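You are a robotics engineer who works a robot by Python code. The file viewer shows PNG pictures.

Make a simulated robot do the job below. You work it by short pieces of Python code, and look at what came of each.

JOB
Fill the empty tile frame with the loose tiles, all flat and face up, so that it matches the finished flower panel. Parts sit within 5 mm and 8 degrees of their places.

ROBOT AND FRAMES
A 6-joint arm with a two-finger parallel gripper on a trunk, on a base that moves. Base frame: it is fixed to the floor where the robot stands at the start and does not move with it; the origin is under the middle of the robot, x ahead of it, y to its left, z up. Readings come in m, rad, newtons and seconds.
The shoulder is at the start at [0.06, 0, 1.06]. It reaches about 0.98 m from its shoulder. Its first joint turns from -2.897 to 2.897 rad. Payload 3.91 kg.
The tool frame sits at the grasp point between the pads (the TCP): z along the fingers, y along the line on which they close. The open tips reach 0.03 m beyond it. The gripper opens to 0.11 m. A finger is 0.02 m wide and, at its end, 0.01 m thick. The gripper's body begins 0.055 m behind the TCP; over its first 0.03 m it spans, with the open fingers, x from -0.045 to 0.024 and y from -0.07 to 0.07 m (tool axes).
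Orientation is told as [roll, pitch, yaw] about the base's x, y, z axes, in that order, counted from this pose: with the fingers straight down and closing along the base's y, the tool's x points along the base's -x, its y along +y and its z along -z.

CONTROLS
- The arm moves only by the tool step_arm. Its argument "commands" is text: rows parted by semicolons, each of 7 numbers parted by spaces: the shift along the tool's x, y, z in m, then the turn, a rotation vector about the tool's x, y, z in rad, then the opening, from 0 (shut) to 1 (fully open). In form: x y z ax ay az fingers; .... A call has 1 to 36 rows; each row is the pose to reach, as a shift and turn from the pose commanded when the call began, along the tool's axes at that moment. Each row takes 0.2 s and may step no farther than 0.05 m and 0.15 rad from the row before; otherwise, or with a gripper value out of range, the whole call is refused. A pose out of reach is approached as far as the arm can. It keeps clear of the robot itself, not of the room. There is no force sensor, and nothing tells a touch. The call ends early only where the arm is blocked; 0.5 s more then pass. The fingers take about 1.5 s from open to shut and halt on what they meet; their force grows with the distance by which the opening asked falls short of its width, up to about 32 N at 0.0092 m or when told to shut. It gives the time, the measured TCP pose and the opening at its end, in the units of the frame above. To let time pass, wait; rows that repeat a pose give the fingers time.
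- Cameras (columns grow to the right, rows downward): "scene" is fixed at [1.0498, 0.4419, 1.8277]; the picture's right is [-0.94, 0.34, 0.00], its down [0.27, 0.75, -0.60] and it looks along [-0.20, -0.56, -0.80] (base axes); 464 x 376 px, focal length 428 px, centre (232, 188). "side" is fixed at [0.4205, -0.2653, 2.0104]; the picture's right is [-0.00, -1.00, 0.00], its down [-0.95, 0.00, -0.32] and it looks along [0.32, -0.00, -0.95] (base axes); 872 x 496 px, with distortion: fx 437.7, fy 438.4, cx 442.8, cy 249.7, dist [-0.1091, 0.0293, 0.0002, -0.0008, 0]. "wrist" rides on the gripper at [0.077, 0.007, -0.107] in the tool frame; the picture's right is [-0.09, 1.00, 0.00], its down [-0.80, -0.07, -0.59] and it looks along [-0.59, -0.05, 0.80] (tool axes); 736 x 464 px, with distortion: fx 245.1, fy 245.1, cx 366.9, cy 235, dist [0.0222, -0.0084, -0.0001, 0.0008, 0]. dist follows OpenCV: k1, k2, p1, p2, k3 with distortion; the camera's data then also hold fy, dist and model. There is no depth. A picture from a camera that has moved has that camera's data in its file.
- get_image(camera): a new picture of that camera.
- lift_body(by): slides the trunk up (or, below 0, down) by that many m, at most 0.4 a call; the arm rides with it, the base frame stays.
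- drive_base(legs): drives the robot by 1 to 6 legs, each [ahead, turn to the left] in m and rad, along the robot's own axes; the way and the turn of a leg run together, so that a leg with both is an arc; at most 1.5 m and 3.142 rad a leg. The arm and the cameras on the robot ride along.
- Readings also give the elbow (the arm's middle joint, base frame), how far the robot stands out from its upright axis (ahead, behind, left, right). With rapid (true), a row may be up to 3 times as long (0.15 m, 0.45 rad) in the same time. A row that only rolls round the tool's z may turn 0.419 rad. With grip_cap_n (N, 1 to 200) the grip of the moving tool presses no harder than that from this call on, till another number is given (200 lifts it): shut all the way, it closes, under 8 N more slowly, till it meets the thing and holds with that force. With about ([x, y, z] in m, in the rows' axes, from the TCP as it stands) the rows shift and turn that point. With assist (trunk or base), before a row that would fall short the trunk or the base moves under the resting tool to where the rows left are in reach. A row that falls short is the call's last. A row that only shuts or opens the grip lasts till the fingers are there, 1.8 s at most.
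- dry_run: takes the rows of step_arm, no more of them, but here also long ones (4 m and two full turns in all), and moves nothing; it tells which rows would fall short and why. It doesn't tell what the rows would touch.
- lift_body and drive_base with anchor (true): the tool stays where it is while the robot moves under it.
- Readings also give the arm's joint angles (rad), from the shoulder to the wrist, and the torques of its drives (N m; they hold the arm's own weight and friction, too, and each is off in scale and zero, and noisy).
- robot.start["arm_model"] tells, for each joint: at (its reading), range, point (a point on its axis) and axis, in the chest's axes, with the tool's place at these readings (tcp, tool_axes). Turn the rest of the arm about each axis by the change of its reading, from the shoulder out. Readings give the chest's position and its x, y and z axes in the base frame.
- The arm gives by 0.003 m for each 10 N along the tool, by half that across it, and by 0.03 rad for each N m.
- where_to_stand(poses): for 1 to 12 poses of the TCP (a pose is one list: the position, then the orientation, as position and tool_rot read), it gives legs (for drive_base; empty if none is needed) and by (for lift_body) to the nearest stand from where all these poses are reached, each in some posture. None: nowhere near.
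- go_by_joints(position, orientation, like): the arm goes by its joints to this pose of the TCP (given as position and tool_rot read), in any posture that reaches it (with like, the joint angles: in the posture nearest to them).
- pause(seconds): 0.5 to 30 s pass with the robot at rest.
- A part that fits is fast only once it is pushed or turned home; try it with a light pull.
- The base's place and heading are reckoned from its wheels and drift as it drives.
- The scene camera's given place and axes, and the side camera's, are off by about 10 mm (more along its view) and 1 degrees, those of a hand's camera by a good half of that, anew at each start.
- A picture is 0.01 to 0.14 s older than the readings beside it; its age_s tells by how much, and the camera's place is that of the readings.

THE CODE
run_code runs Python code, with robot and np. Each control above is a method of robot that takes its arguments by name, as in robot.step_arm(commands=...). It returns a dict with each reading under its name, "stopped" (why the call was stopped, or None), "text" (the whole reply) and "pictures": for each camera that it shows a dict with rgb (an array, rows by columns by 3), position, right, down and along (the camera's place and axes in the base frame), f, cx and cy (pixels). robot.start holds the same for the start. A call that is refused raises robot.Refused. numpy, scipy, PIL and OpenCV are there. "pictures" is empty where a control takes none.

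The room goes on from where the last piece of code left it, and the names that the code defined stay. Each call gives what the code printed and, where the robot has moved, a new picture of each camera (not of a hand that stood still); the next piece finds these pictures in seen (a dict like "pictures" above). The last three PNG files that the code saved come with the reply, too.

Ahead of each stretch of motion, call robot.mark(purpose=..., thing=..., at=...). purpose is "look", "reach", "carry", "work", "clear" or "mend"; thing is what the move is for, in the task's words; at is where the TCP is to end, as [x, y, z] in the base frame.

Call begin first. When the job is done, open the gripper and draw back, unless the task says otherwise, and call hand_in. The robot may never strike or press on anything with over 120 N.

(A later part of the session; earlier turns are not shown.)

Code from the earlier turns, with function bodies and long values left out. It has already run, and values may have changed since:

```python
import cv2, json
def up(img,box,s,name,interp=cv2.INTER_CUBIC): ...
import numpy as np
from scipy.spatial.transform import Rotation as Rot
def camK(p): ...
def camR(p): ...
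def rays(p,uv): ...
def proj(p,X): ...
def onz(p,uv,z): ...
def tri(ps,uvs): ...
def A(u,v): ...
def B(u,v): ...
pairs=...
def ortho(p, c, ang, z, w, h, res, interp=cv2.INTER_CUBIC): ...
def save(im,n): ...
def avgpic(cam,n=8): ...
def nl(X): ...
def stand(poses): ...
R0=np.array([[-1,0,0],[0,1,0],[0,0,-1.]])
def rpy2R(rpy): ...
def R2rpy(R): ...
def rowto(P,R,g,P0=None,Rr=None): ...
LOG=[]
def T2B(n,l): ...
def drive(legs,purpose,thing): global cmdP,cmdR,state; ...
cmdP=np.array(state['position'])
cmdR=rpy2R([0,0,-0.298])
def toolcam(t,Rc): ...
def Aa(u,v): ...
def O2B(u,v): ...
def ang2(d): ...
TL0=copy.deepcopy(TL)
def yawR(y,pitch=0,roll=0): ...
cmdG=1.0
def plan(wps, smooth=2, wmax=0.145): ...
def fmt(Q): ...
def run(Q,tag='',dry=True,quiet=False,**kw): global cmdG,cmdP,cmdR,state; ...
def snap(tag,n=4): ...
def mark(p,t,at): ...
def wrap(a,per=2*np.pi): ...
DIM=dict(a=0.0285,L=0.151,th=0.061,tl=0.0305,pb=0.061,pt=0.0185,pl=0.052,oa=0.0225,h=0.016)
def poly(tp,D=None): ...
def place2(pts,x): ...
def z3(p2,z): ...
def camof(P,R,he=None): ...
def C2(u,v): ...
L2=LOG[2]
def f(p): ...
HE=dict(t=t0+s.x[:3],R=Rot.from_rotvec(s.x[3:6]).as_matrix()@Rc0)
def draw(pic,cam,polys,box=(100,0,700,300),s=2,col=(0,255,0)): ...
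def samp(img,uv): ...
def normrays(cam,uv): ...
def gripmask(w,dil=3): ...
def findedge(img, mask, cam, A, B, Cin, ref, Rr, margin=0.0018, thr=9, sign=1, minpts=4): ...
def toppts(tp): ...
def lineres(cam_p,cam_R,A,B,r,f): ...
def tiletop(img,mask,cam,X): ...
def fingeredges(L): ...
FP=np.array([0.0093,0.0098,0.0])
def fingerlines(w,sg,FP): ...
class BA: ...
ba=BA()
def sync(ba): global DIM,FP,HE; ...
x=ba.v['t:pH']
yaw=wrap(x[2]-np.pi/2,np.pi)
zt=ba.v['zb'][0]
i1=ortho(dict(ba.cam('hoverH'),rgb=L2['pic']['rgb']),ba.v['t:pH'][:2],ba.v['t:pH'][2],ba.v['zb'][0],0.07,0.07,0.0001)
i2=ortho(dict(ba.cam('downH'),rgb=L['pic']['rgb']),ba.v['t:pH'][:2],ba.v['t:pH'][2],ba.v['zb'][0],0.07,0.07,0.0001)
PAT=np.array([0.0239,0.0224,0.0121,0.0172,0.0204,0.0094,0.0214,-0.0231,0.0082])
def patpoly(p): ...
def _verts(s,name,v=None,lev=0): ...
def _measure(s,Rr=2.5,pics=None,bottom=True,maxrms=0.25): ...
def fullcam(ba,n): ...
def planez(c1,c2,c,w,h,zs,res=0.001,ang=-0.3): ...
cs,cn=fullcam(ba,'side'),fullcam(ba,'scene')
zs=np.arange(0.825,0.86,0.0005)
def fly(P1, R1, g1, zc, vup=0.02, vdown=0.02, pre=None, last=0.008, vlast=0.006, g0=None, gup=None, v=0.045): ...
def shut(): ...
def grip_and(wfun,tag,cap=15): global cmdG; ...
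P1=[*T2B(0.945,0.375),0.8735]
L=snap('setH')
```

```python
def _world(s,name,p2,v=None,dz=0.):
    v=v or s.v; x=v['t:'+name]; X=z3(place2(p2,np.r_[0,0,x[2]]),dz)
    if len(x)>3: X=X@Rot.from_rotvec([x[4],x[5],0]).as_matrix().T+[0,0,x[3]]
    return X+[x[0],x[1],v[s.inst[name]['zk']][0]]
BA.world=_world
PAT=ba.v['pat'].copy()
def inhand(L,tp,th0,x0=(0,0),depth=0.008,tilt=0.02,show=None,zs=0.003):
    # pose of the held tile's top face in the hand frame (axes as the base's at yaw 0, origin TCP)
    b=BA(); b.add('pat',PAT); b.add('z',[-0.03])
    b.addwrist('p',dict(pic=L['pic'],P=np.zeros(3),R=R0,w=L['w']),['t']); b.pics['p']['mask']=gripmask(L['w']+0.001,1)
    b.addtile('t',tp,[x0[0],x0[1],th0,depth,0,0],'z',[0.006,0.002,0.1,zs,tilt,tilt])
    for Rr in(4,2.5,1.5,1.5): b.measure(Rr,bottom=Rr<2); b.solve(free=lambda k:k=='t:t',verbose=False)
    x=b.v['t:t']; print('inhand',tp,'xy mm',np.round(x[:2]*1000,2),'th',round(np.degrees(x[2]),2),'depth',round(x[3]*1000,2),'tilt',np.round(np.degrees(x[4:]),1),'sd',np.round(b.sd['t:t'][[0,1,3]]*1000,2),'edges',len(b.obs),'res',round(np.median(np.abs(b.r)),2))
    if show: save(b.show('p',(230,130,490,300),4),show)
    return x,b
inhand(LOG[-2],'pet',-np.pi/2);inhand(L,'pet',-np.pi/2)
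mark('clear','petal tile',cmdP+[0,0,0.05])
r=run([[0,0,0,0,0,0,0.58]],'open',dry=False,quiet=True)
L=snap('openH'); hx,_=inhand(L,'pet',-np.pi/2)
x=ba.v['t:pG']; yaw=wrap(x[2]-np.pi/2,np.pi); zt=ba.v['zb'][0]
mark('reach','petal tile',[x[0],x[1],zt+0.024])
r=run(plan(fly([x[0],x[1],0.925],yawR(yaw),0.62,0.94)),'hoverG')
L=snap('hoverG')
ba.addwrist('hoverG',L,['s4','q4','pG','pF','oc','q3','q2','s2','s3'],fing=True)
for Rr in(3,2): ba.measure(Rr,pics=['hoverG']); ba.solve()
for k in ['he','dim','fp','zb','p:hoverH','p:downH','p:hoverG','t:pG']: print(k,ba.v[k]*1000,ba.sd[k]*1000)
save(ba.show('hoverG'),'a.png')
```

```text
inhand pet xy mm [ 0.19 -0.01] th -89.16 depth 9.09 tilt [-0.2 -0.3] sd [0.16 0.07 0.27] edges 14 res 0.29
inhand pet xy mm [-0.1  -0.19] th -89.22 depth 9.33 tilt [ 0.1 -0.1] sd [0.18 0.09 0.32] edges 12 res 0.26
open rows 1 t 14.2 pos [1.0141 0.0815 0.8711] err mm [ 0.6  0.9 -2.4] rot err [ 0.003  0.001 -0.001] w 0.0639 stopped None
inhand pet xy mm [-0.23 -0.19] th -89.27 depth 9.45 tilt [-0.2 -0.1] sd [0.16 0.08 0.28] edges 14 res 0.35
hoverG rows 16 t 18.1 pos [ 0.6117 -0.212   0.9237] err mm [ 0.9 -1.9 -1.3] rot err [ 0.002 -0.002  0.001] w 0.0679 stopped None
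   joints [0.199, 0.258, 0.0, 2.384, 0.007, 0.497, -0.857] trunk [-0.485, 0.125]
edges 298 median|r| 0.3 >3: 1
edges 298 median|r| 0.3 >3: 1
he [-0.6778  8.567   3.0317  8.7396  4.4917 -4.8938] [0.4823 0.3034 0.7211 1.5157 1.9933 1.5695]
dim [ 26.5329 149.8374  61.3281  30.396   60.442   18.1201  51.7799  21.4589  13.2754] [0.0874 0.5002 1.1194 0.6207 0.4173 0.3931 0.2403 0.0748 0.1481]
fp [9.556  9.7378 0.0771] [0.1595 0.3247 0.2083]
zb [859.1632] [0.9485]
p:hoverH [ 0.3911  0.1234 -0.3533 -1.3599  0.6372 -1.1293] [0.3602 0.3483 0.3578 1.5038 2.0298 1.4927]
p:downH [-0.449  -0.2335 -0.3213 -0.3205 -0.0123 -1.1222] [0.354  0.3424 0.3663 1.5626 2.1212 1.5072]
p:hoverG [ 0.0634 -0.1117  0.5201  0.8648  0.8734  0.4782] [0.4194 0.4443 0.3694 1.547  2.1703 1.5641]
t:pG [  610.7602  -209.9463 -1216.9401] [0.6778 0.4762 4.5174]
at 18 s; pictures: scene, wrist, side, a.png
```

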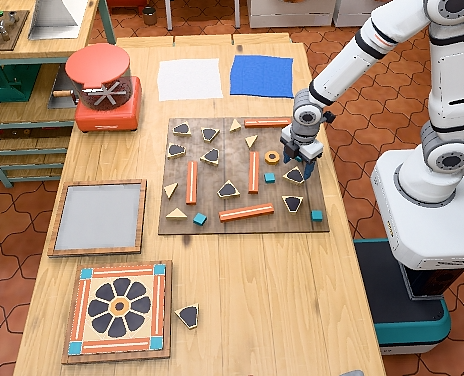

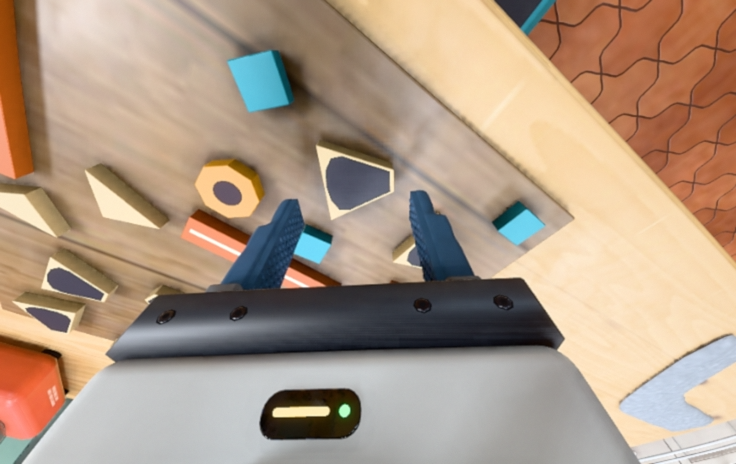

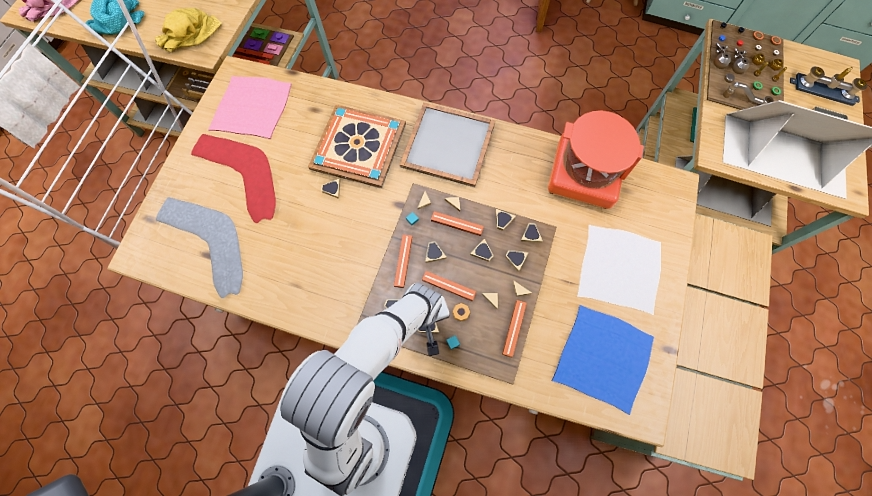

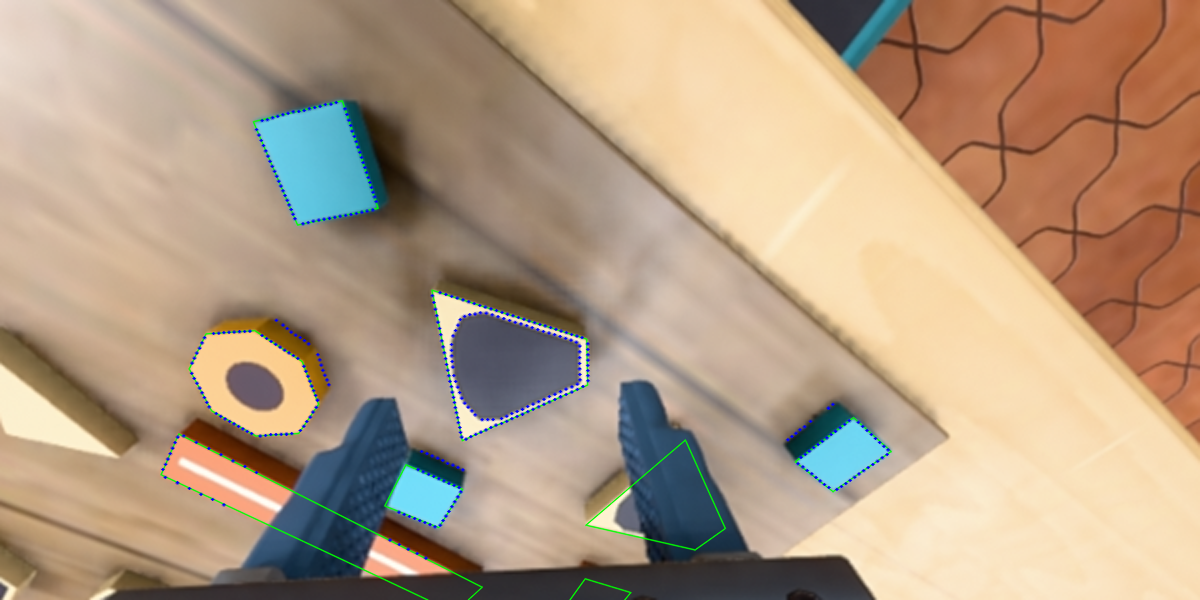

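```python
sync(ba); PAT=ba.v['pat'].copy()
def down_grip_fly(Pg,Rg,wfun,tag,cap=15,thing='tile',at=None):
    # straight down onto the grasp, then shut and carry
    w=[]
    if cmdP[2]-Pg[2]>0.035: w.append(([Pg[0],Pg[1],Pg[2]+0.028],Rg,cmdG,0.016))
    w.append((Pg,Rg,cmdG,0.014))
    run(plan(w),tag+' down',quiet=True)
    Lg=snap(tag+' down',2)
    mark('carry',thing,at)
    r=grip_and(wfun,tag,cap)
    return Lg
x=ba.v['t:pG']; yaw=wrap(x[2]-np.pi/2,np.pi); zt=ba.v['zb'][0]
P1=[*T2B(0.945,0.288),0.8785]
Lg=down_grip_fly([x[0],x[1],zt+0.026],yawR(yaw),lambda:fly(P1,yawR(0.1),0,0.935),'G',thing='petal tile (into reach of the far side)',at=P1)
L=snap('setG'); inhand(Lg,'pet',-np.pi/2,depth=0.005); inhand(L,'pet',-np.pi/2,depth=0.005,show='a.png')
ba.addwrist('downG',Lg,['q4','pG','oc','q3','s4'],fing=True)
```

```text
G down rows 5 t 19.6 pos [ 0.6126 -0.2112  0.8842] err mm [ 1.8 -1.3 -1. ] rot err [ 0.002 -0.002  0.001] w 0.0679 stopped None
G rows 18 t 24.5 pos [ 0.9894 -0.0014  0.8767] err mm [ 1.5  1.2 -1.8] rot err [-0.001  0.005  0.002] w 0.0511 stopped None
   joints [-0.361, 0.991, 0.0, 1.14, 0.0, 1.014, -0.038] trunk [-0.485, 0.125]
inhand pet xy mm [-1.07  0.73] th -90.0 depth 4.57 tilt [-0.3 -0.2] sd [0.16 0.08 0.29] edges 14 res 0.35
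inhand pet xy mm [-1.63 -0.13] th -90.27 depth 5.7 tilt [0.1 0.3] sd [0.19 0.09 0.34] edges 12 res 0.22
at 25 s; pictures: scene, wrist, side, a.png
```

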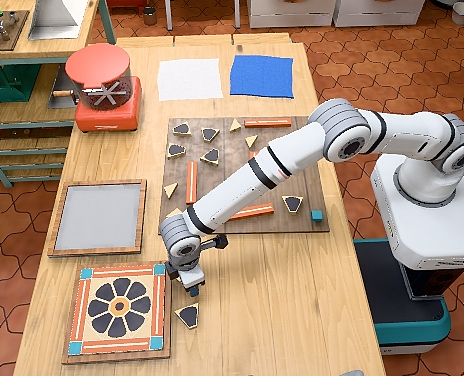

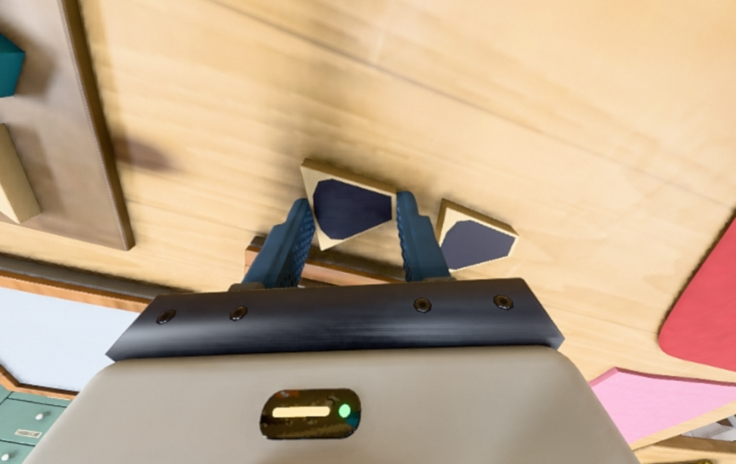

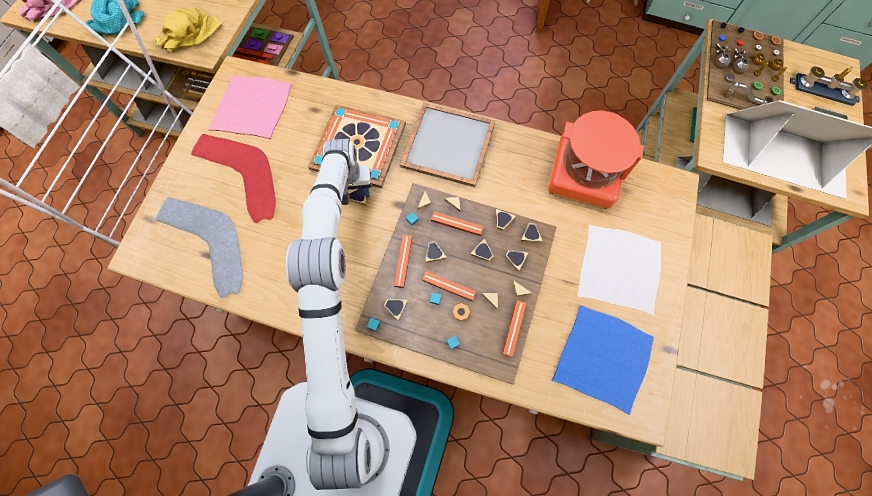

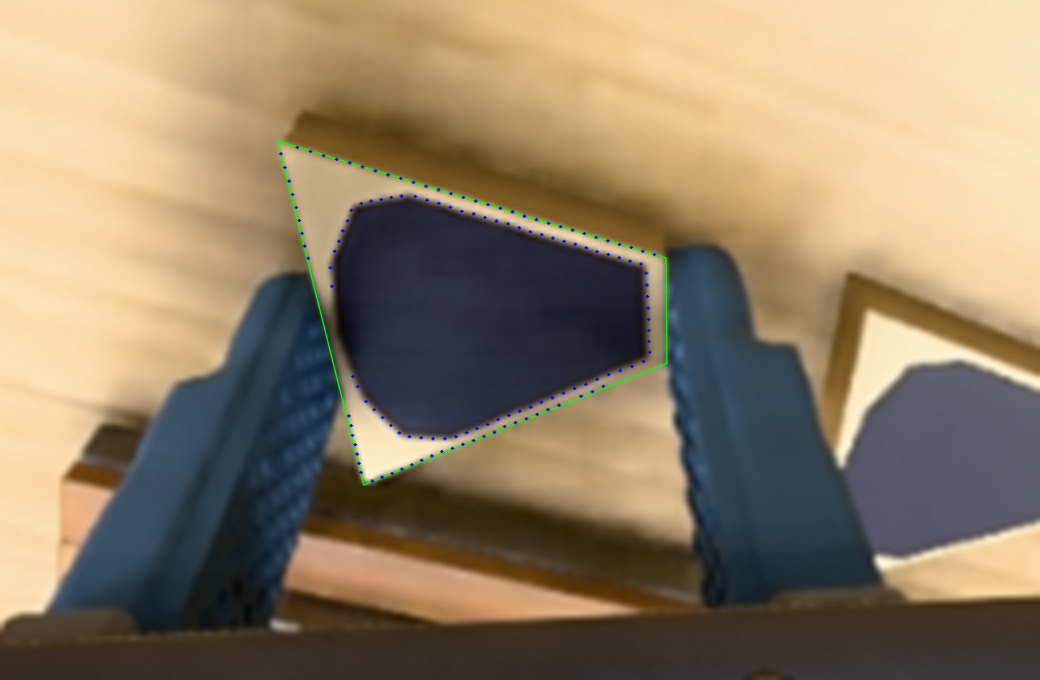

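```python
def release_fly(g,wfun,tag,thing,nxt,at):
    global cmdG
    mark('clear',thing,cmdP+[0,0,0.04])
    run([[0,0,0,0,0,0,g]],'open',dry=False,quiet=True)
    Lo=snap(tag+' opened',2)
    mark('reach',nxt,at)
    run(plan(wfun()),tag)
    return Lo
def addpic(name,L,see,fing=True,report=()):
    ba.addwrist(name,L,see,fing=fing)
    for Rr in(3,2): ba.measure(Rr,pics=[name]); ba.solve(verbose=Rr==2)
    for k in ['p:'+name]+list(report): print(k,np.round(ba.v[k]*1000,1),np.round(ba.sd[k]*1000,1))
ba.measure(2.5,pics=['downG'])
x=ba.v['t:pF']; yaw=wrap(x[2]-np.pi/2,np.pi); zt=ba.v['zb'][0]
Lo=release_fly(0.56,lambda:fly([x[0],x[1],0.925],yawR(yaw),0.62,0.94),'hoverF','petal tile','petal tile',[x[0],x[1],zt+0.025])
inhand(Lo,'pet',-np.pi/2,depth=0.005)
L=snap('hoverF'); addpic('hoverF',L,['q4','pF','oc','q3','q2','s2','s3'],report=['he','zb','t:pF'])
save(ba.show('hoverF'),'a.png')
x=ba.v['t:pF']; yaw=wrap(x[2]-np.pi/2,np.pi); zt=ba.v['zb'][0]
P1=[*T2B(0.945,0.203),0.8785]
Lg=down_grip_fly([x[0],x[1],zt+0.0255],yawR(yaw),lambda:fly(P1,yawR(-0.1),0,0.935),'F',thing='petal tile (into reach of the far side)',at=P1)
L=snap('setF'); inhand(Lg,'pet',-np.pi/2,depth=0.005); inhand(L,'pet',-np.pi/2,depth=0.005)
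ba.addwrist('downF',Lg,['q4','pF','q3'],fing=True);ba.measure(2.5,pics=['downF'])
```

```text
open rows 1 t 25.4 pos [ 0.9888 -0.0006  0.8781] err mm [ 0.9  2.  -0.4] rot err [-0.001  0.005  0.002] w 0.0611 stopped None
hoverF rows 13 t 29.1 pos [ 0.6633 -0.1227  0.9235] err mm [ 2.6  1.2 -1.5] rot err [ 0.004  0.003 -0.   ] w 0.0823 stopped None
   joints [-0.084, 0.298, 0.0, 2.325, 0.009, 0.52, 0.182] trunk [-0.485, 0.125]
inhand pet xy mm [-1.74 -0.28] th -90.32 depth 3.34 tilt [-0.1 -0.1] sd [0.16 0.08 0.29] edges 14 res 0.27
edges 364 median|r| 0.29 >3: 0
p:hoverF [ 1.7  0.5 -0.4  3.2 -0.6  1.6] [0.4 0.5 0.3 1.6 1.8 1.2]
he [-0.6  8.4  2.3  7.9  6.5 -6.7] [0.4 0.2 0.7 1.2 1.5 1.3]
zb [860.5] [0.7]
t:pF [  658.5  -125.1 -1970.8] [0.5 0.4 4.5]
F down rows 5 t 31.3 pos [ 0.6598 -0.1256  0.884 ] err mm [ 1.3 -0.5 -2. ] rot err [ 0.004  0.003 -0.   ] w 0.068 stopped None
F rows 15 t 35.8 pos [ 0.9632 -0.0835  0.8769] err mm [ 0.3  0.3 -1.6] rot err [-0.002  0.002  0.006] w 0.0511 stopped None
   joints [-0.241, 0.922, 0.0, 1.281, -0.003, 0.941, 0.042] trunk [-0.485, 0.125]
inhand pet xy mm [-0.27 -0.17] th -90.17 depth 5.37 tilt [ 0.  -0.3] sd [0.17 0.08 0.3 ] edges 14 res 0.39
inhand pet xy mm [ 0.   -0.19] th -90.07 depth 6.02 tilt [ 0.  -0.4] sd [0.19 0.09 0.34] edges 11 res 0.25
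at 36 s; pictures: scene, wrist, side, a.png
```

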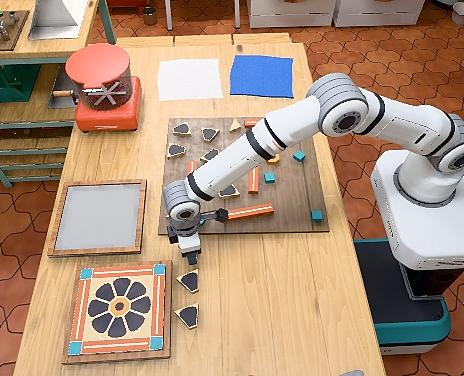

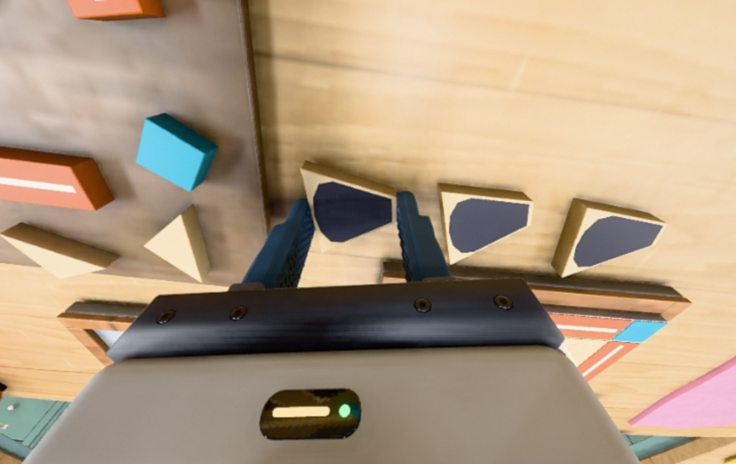

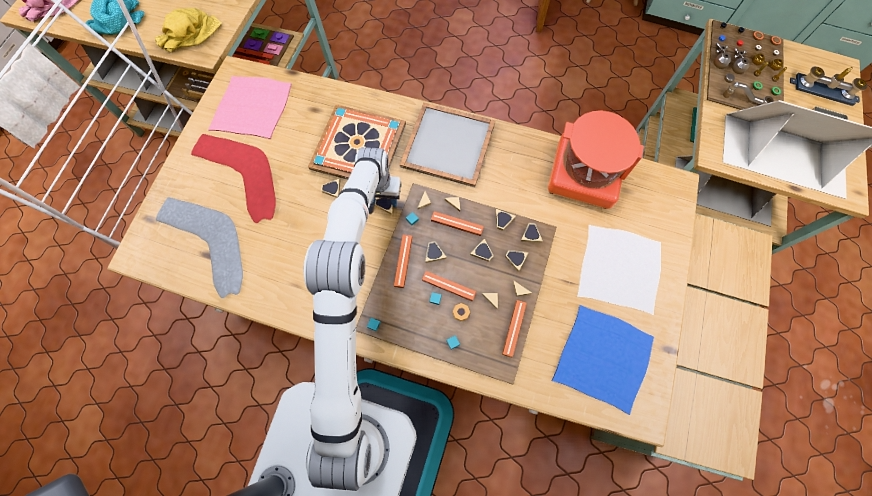

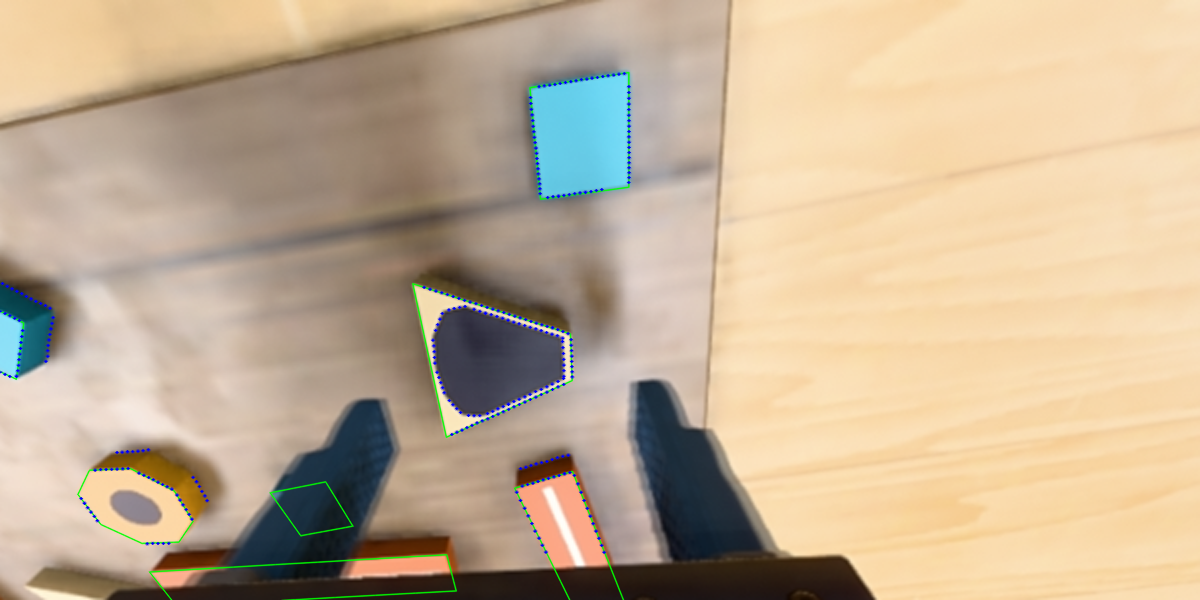

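```python
def plan(wps,smooth=2,wmax=0.145):
    pts=[np.r_[np.zeros(6),cmdG]];T=[0.]
    for P,R,g,v in wps:
        q=np.r_[cmdR.T@(np.array(P)-cmdP),Rot.from_matrix(cmdR.T@R).as_rotvec(),g]
        d=q-pts[-1]; T.append(T[-1]+max(np.linalg.norm(d[:3])/v,np.linalg.norm(d[3:6])/wmax,1e-3)); pts.append(q)
    pts=np.array(pts);T=np.array(T);N=max(1,int(np.ceil(T[-1]-1e-6)))
    ts=np.linspace(0,T[-1],N+1); Q=np.stack([np.interp(ts,T,pts[:,i]) for i in range(7)],1)
    for i in range(smooth):
        Q=np.vstack([Q[:1],(Q[1:]+Q[:-1])/2,Q[-1:]])
    Q=Q[1:]; tq=np.clip((np.arange(1,len(Q)+1)-smooth/2)*T[-1]/N,1e-9,T[-1]-1e-9)
    Q[:,6]=pts[np.searchsorted(T,tq),6]; Q[-1,6]=pts[-1,6]
    return Q
ba.pics['hoverF']['fing']=False; ba.fobs=[o for o in ba.fobs if o[0]!='hoverF']; ba.solve(); sync(ba)
x=ba.v['t:oc']; zt=ba.v['zb'][0]; yaw=wrap(x[2]+0.3,np.pi/4)-0.3; print(yaw,ba.v['he'],zt)
Lo=release_fly(0.56,lambda:fly([x[0],x[1],0.925],yawR(yaw),0.52,0.94),'hoverO','petal tile','centre tile',[x[0],x[1],zt+0.025])
inhand(Lo,'pet',-np.pi/2,depth=0.004)
L=snap('hoverO'); addpic('hoverO',L,['q4','oc','q3','q2','s2','s3','s4','t4','t3'],report=['he','zb','t:oc'])
save(ba.show('hoverO'),'a.png')
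def byTag(t): return [l for l in LOG if l['tag']==t][-1]
up(byTag('setH')['pic']['rgb'],(0,210,270,410),5,'b.png')
```

```text
edges 387 median|r| 0.29 >3: 2
-0.4318034763976133 [-0.0006  0.0083  0.0021  0.0075  0.0067 -0.0064] 0.86076893015965
open rows 1 t 36.6 pos [ 0.9633 -0.0828  0.8789] err mm [0.4 1.  0.4] rot err [-0.002  0.002  0.006] w 0.0611 stopped None
hoverO rows 14 t 39.8 pos [ 0.6448 -0.3031  0.9236] err mm [ 0.6  1.  -1.4] rot err [-0.002 -0.006  0.004] w 0.0571 stopped None
   joints [0.347, 0.393, 0.0, 2.155, 0.002, 0.588, -0.218] trunk [-0.485, 0.125]
inhand pet xy mm [-0.22 -0.16] th -90.22 depth 2.95 tilt [ 0.2 -0.2] sd [0.16 0.08 0.31] edges 13 res 0.25
edges 420 median|r| 0.32 >3: 3
p:hoverO [-0.6  1.  -0.3 -1.5 -0.   2.4] [0.3 0.3 0.2 1.4 1.6 1.1]
he [-0.4  8.5  1.8  7.4  6.6 -5.8] [0.4 0.2 0.6 1.  1.3 1.2]
zb [861.1] [0.6]
t:oc [ 644.  -304.2 -433.5] [0.4 0.3 6.1]
at 40 s; pictures: scene, wrist, side, a.png, b.png
```

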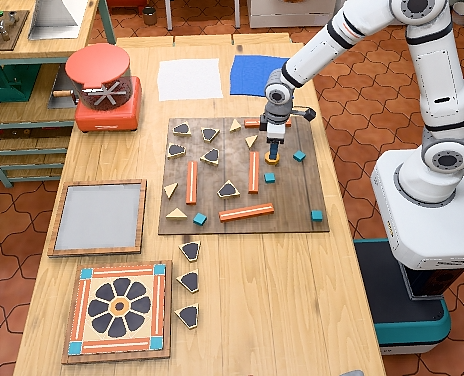

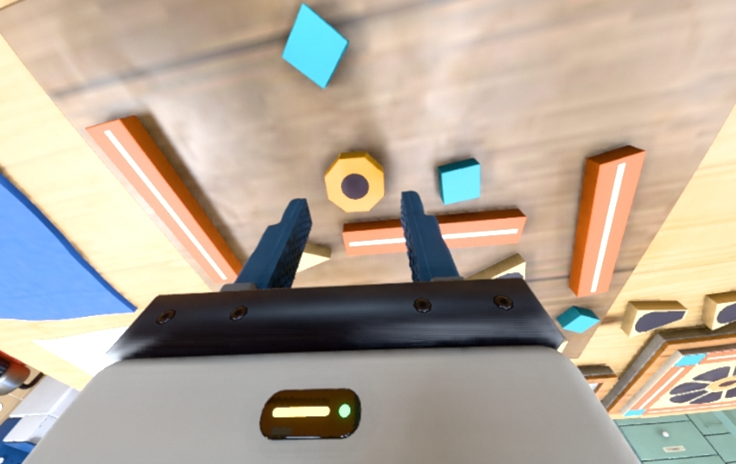

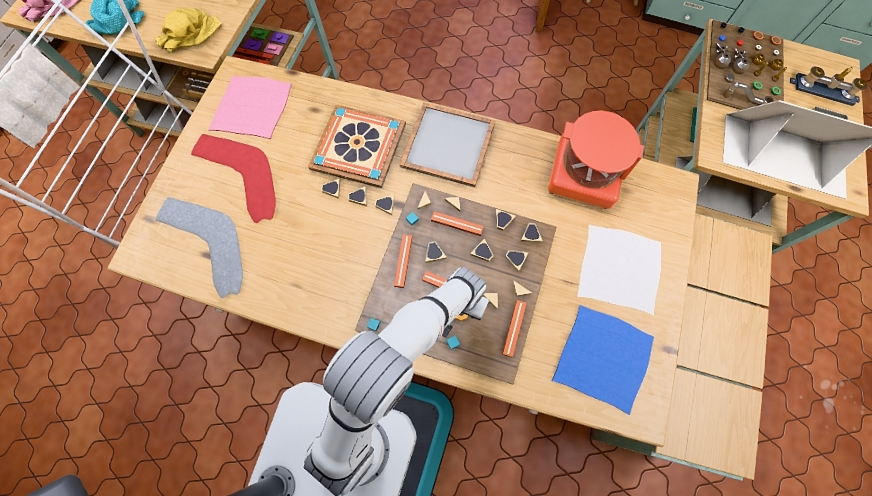

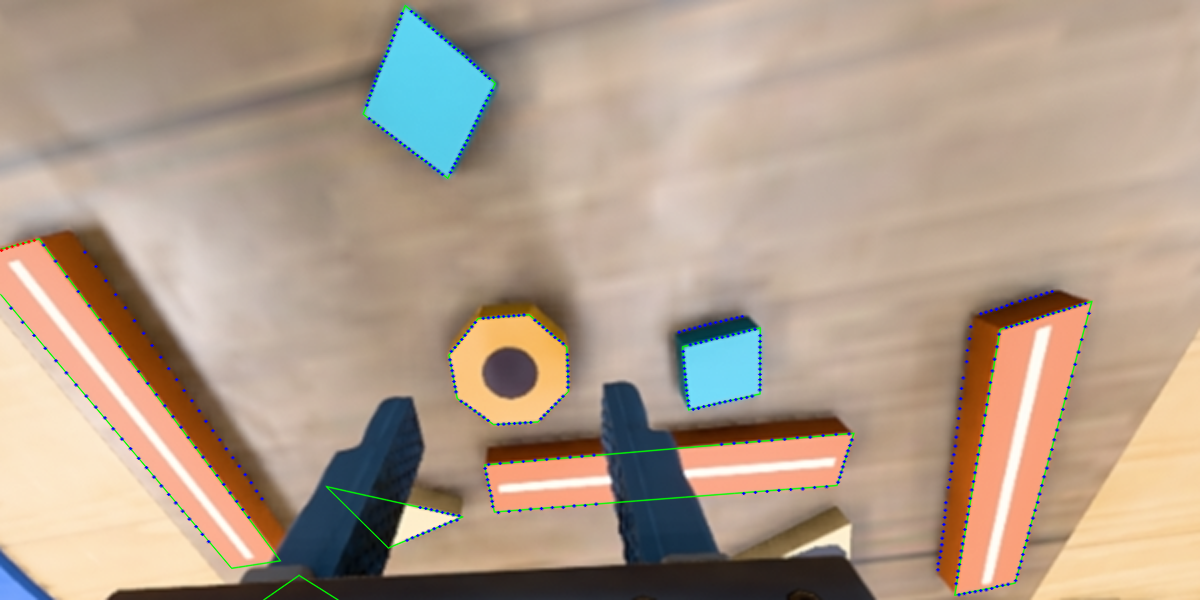

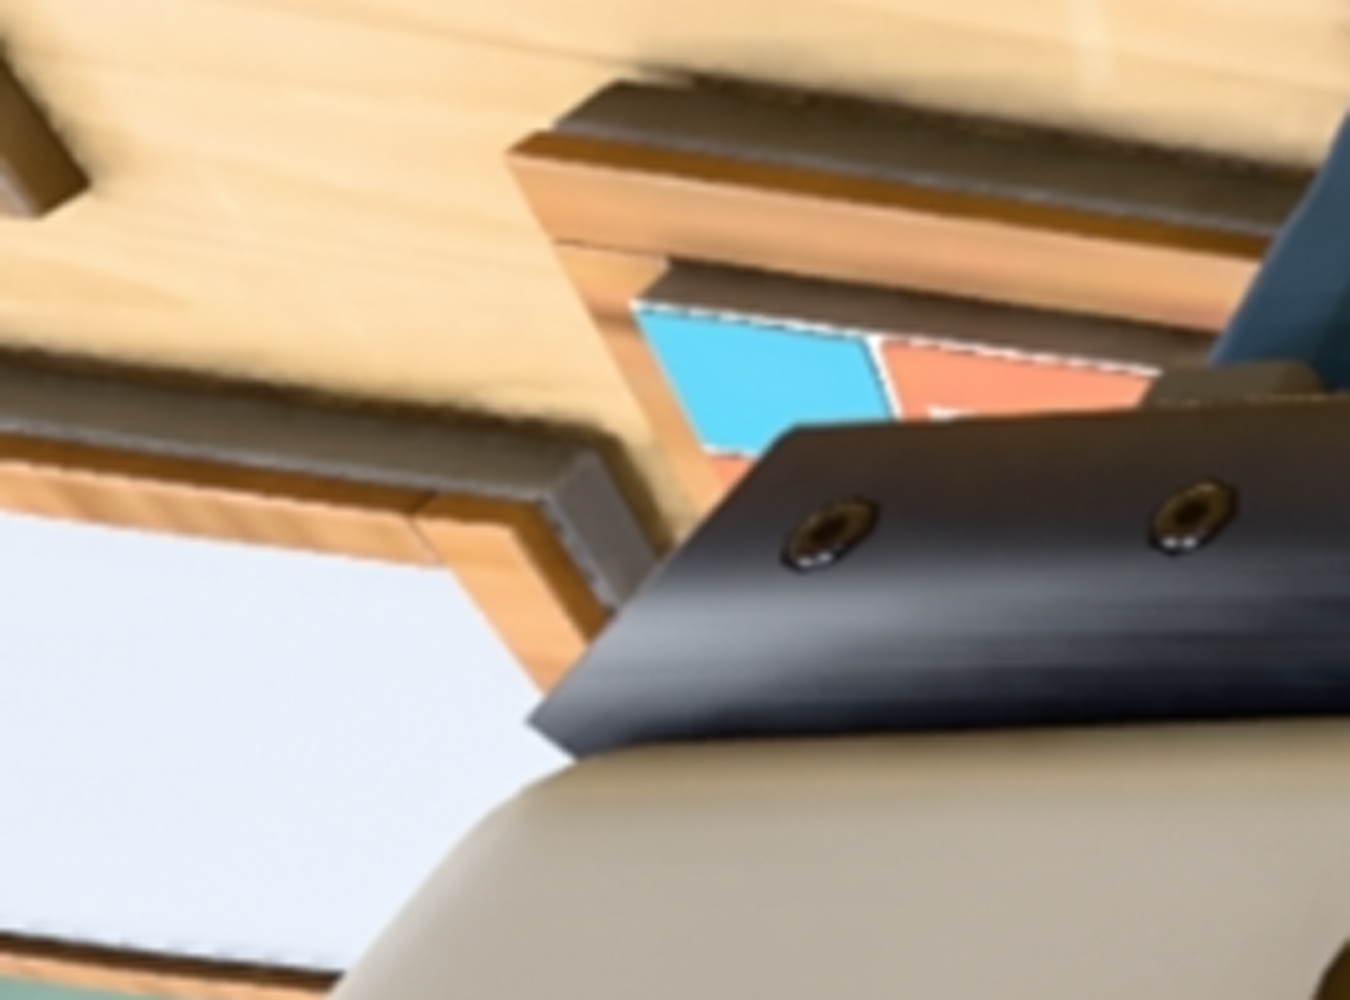

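```python
sync(ba); print(DIM)
x=ba.v['t:oc']; zt=ba.v['zb'][0]; yaw=wrap(x[2]+0.3,np.pi/4)-0.3
P1=[*T2B(0.826,-0.10),zt+0.025]
Lg=down_grip_fly([x[0],x[1],zt+0.0245],yawR(yaw),lambda:fly(P1,yawR(-0.35),0,0.925),'O',thing='centre tile (into reach of the far side)',at=P1)
L=snap('setO'); inhand(Lg,'oct',0,depth=0.006); inhand(L,'oct',0,depth=0.006)
addpic('downO',Lg,['q4','oc','q2','s2','s3','s4'])
addpic('setO',L,['q2','s2','s3','s4','t4','t3','pE','pC','pD'],fing=False,report=['he','zb','dim'])
save(ba.show('setO',(0,0,736,320),2),'a.png')
```

```text
{'a': np.float64(0.026428161836236114), 'L': np.float64(0.1486347594005647), 'th': np.float64(0.06055685288306425), 'tl': np.float64(0.03011153733888562), 'pb': np.float64(0.06009329478861579), 'pt': np.float64(0.017943861808455586), 'pl': np.float64(0.051468169228009994), 'oa': np.float64(0.02133607327680319), 'h': np.float64(0.01335519897000549)}
O down rows 5 t 41.3 pos [ 0.6443 -0.3036  0.8856] err mm [0.3 0.6 0. ] rot err [-0.003 -0.003  0.005] w 0.0571 stopped None
O rows 10 t 44.7 pos [ 0.7601 -0.3373  0.8858] err mm [ 0.   1.2 -0.3] rot err [-0.005  0.002 -0.001] w 0.0421 stopped None
   joints [0.269, 0.665, 0.0, 1.78, -0.005, 0.696, -0.209] trunk [-0.485, 0.125]
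inhand oct xy mm [ 0.19 -0.46] th 0.21 depth 4.78 tilt [ 0.3 -0.4] sd [0.2  0.08 0.38] edges 10 res 0.28
inhand oct xy mm [-0.45  0.03] th 0.26 depth 5.95 tilt [0.1 0.1] sd [0.26 0.1  0.5 ] edges 8 res 0.3
edges 452 median|r| 0.32 >3: 4
p:downO [ 0.1 -0.  -0.1 -2.   0.   2.9] [0.2 0.2 0.2 1.2 1.3 1. ]
edges 487 median|r| 0.35 >3: 4
p:setO [-0.1 -0.3  0.2 -2.6  0.6 -3.2] [0.3 0.3 0.2 1.5 1.5 1.1]
he [-0.3  8.5  1.7  8.   6.3 -5.8] [0.3 0.2 0.5 0.9 1.1 1.2]
zb [861.1] [0.6]
dim [ 26.4 148.5  59.2  29.5  60.2  17.9  51.5  21.3  13.3] [0.  0.2 0.3 0.2 0.3 0.2 0.2 0.  0.1]
at 45 s; pictures: scene, wrist, side, a.png
```

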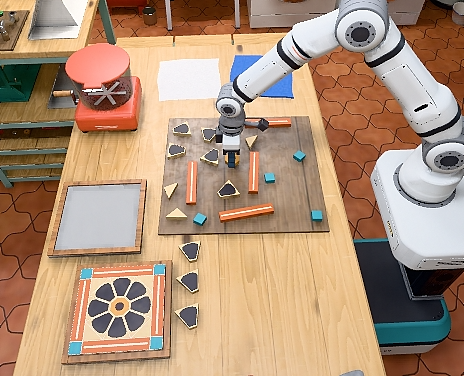

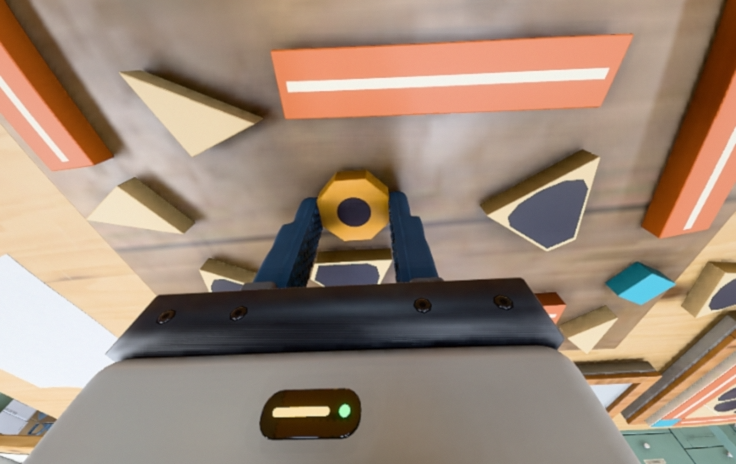

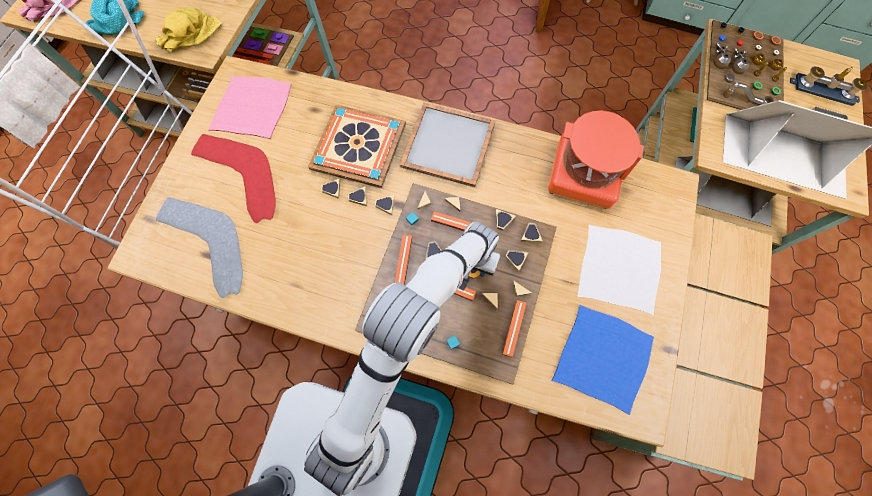

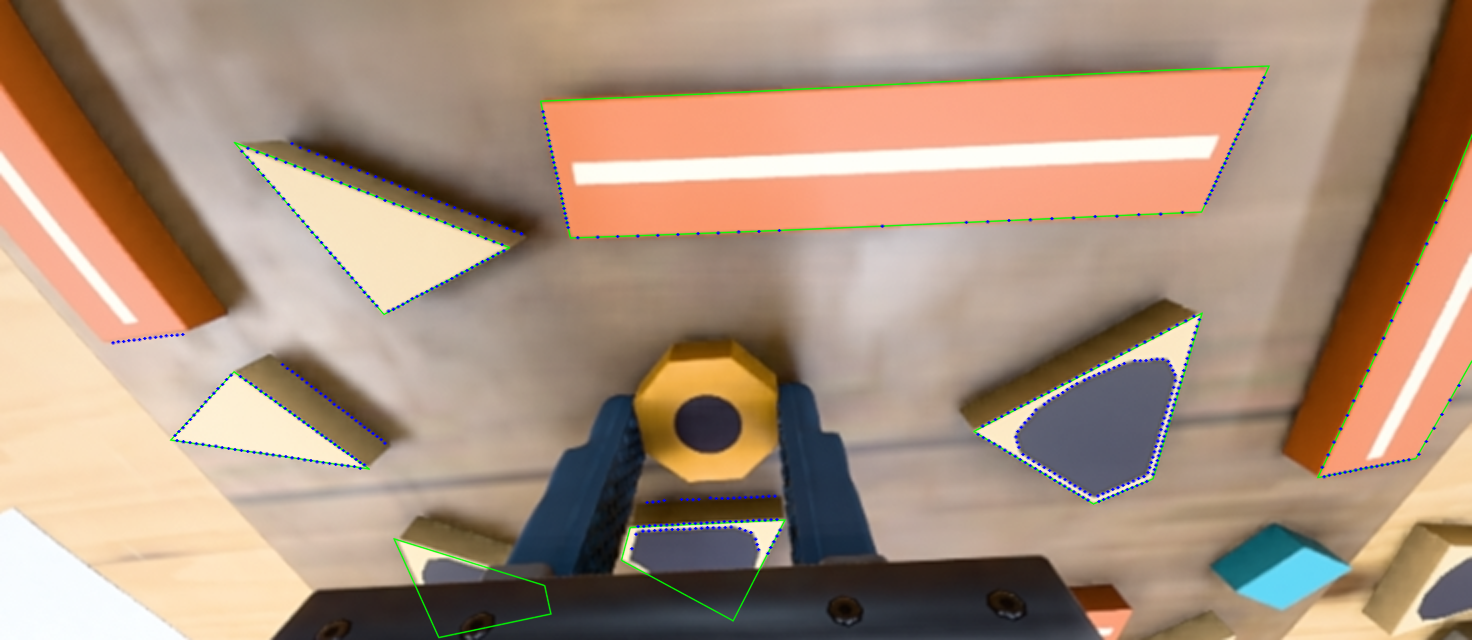

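```python
SQ=np.array([[1,-1],[1,1],[-1,1],[-1,-1.]])
def _verts(s,name,v=None,lev=0):
    v=v or s.v;tp=s.inst[name]['type']
    if tp=='frame':
        hi,ho,hr,pr=v['fd']   # inner half, outer half, rim height, tile top above rim (z key = top of laid tiles)
        pr=s.dim(v)['h']-hr
        return s.world(name,SQ*(ho if lev in(4,6) else hi),v,-pr-(hr if lev in(5,6) else 0))
    if lev==2: return s.world(name,patpoly(v['pat']),v,0.0)
    D=s.dim(v); return s.world(name,poly(tp,D),v,-lev*D['h'])
BA.verts=_verts
def occl(s,pn,c,skip=(),dil=2):
    # mask of the gripper and of all tiles seen in this picture
    p=s.pics[pn]; m=np.zeros(p['img'].shape[:2],np.uint8)
    for tn in list(p['see'])+p.get('occ',[]):
        if s.inst[tn]['type']=='frame' or tn in skip: continue
        X=np.vstack([s.verts(tn),s.verts(tn,lev=1)])
        if np.min((X-c['position'])@c['along'])<0.03: continue
        uv=proj(c,X)
        if np.abs(uv).max()<3000: cv2.fillConvexPoly(m,cv2.convexHull(np.round(uv).astype(np.int32)),1)
    if p.get('held') is not None: m|=p['held']
    m=cv2.dilate(m,np.ones((2*dil+1,2*dil+1),np.uint8))
    return m if p['mask'] is None else m|p['mask']
def _measframe(s,pn,tn,c,Rr):
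    p=s.pics[pn];img=p['img'];mask=occl(s,pn,c);I=s.verts(tn,lev=3);O=s.verts(tn,lev=4);Bd=s.verts(tn,lev=5);cen=I.mean(0)
    for i in range(4):
        j=(i+1)%4; out=((I[i]+I[j])/2-cen);out/=np.linalg.norm(out); facing=out@(c['position']-I[i])<0
        for a,b in(((0,1),) if not p['wrist'] else ((0,.25),(.25,.5),(.5,.75),(.75,1))):
            def seg(V): return V[i]+(V[j]-V[i])*a,V[i]+(V[j]-V[i])*b
            A,B=seg(I);mid=(A+B)/2
            if (mid-c['position'])@c['along']<0.05: continue
            mmpx=np.linalg.norm(mid-c['position'])/c['f']
            if p['wrist'] and mmpx>0.0015: continue
            rim=tiletop(img,mask,c,np.linspace(A,B,9)[1:-1]+out*0.005)
            if rim is None: continue
            A2,B2=seg(Bd); uu=proj(c,[mid,(A2+B2)/2,mid+(B-A)*0.01]);tt=uu[2]-uu[0];tt/=np.linalg.norm(tt);d=uu[1]-uu[0];wp=abs(d[0]*tt[1]-d[1]*tt[0])
            if (not facing) or wp>2.5:
                e=findedge(img,mask,c,A,B,mid+out*0.005,rim,Rr if not facing else min(Rr,max(1,wp*0.6)))
                if e and e['rms']<0.3: s.obs.append((pn,tn,i,3,e))
            if facing and wp>2.5:
                bed=tiletop(img,mask,c,np.linspace(A2,B2,9)[1:-1]-out*0.004)
                if bed is not None:
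                    e=findedge(img,mask,c,A2,B2,mid-out*0.02-[0,0,0.006],bed,min(Rr,max(1,wp*0.6)))
                    if e and e['rms']<0.3: s.obs.append((pn,tn,i,5,e))
            A,B=seg(O)
            if out@(c['position']-A)>0.03 or not p['wrist']:
                e=findedge(img,mask,c,A,B,(A+B)/2-out*0.005,rim,Rr,thr=12)
                if e and e['rms']<0.3: s.obs.append((pn,tn,i,4,e))
BA.measframe=_measframe
def _show(s,pn,box=(100,0,700,300),sc=2,extra=[]):
    pl=[]
    for t in s.pics[pn]['see']:
        pl+=[s.verts(t,lev=l) for l in((3,4) if s.inst[t]['type']=='frame' else (0,))]
    im=draw(s.pics[pn]['pic'],s.cam(pn),pl+list(extra),box,sc)
    for j,o in enumerate(s.obs):
        if o[0]==pn:
            bad=np.abs(s.r[2*j:2*j+2]).max()>3 if len(s.r)>=2*j+2 else False
            for u in o[4]['pts'][::2]:
                q=(u-[box[0],box[1]]+.5)*sc-.5; cv2.circle(im,tuple(np.round(q*16).astype(int)),16,(255,0,0) if bad else (0,0,255),-1,cv2.LINE_AA,4)
    return im
BA.show=_show
for k,l in(('H',0.375),('G',0.288),('F',0.203)):
    Ls=byTag('set'+k); ba.addtile('w'+k,'pet',[*Ls['cP'][:2],R2rpy(Ls['cR'])[2]-np.pi/2],'z2')
ba.add('z2',[0.852],None,0.005); ba.add('zf',[0.865],None,0.01); ba.add('fd',[0.1035,0.117,0.0055,0],None,[0.003,0.003,0.002,1])
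cs=ba.cam('side'); cn=ba.cam('scene')
X=np.array([tri([cs,cn],list(pairs[k]))[0] for k in('fr1','fr2','fr3','fr4')]); print(X, [tri([cs,cn],list(pairs[k]))[0][2] for k in('teal1','teal2','teal3','teal4','cen')])
ba.addtile('fr','frame',[*X.mean(0)[:2],np.radians(-17.3)],'zf')
for n in('side','scene'): ba.pics[n]['see'].append('fr')
ba.addwrist('setF',byTag('setF'),['q1','t1','t2','s1','s2','wG','wH','wF','fr'])
ba.addwrist('setG',byTag('setG'),['q1','t1','wH','fr'])
ba.addwrist('setH',byTag('setH'),['fr'])
ba.pics['setF']['see'].remove('wF'); ba.pics['setO']['see']+=['q1','t1','wF']
ba.v['zf'][0]=X[:,2].mean()+0.008
for Rr in(4,3,2,1.5): ba.measure(Rr,pics=['setF','setG','setH','side','scene','setO']); ba.solve()
for k in ['he','dim','fd','zb','z2','zf','t:fr','p:setF','p:setG','p:setH']: print(k,np.round(ba.v[k]*1000,1),np.round(ba.sd[k]*1000,1))
print(nl([[*ba.v['t:fr'][:2],0]]))
save(ba.show('setG',(0,130,400,410),3),'a.png');save(ba.show('setF',(0,130,400,410),3),'b.png')
save(np.hstack([ba.show('side',(395,95,505,195),6),ba.show('scene',(40,170,150,270),6)]),'c.png')
```

```text
[[ 1.3127 -0.1953  0.8556]
 [ 1.2421 -0.4181  0.8631]
 [ 1.0199 -0.3504  0.8591]
 [ 1.0862 -0.1274  0.8567]] [np.float64(0.8663381531312886), np.float64(0.8647876790950327), np.float64(0.8660986525455538), np.float64(0.864725402674273), np.float64(0.8684141790809615)]
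edges 555 median|r| 0.35 >3: 6
edges 574 median|r| 0.35 >3: 4
edges 573 median|r| 0.35 >3: 4
edges 574 median|r| 0.35 >3: 4
he [-0.2  8.4  1.8  8.   6.2 -7. ] [0.3 0.2 0.5 0.9 1.1 1. ]
dim [ 26.4 148.5  59.5  29.6  60.3  18.   51.6  21.3  13.3] [0.  0.2 0.3 0.1 0.2 0.2 0.1 0.  0.1]
fd [103.  117.8   4.8   0. ] [   0.3    0.3    0.2 1000. ]
zb [861.1] [0.6]
z2 [852.5] [0.7]
zf [867.2] [0.7]
t:fr [1164.1 -272.1 -292.7] [0.8 0.7 2.5]
p:setF [ 0.2 -0.5  0.1 -0.6  0.3  3.4] [0.3 0.3 0.3 1.4 1.9 1.6]
p:setG [-0.  -0.2  0.1 -0.5 -0.3  0.7] [0.4 0.4 0.4 1.7 2.6 2.5]
p:setH [ 0.2  0.2 -0.1  0.7  0.2  0.1] [0.5 0.6 0.5 2.  2.7 2.2]
[[1.1926 0.0822 0.    ]]
at 45 s; pictures: a.png, b.png, c.png
```

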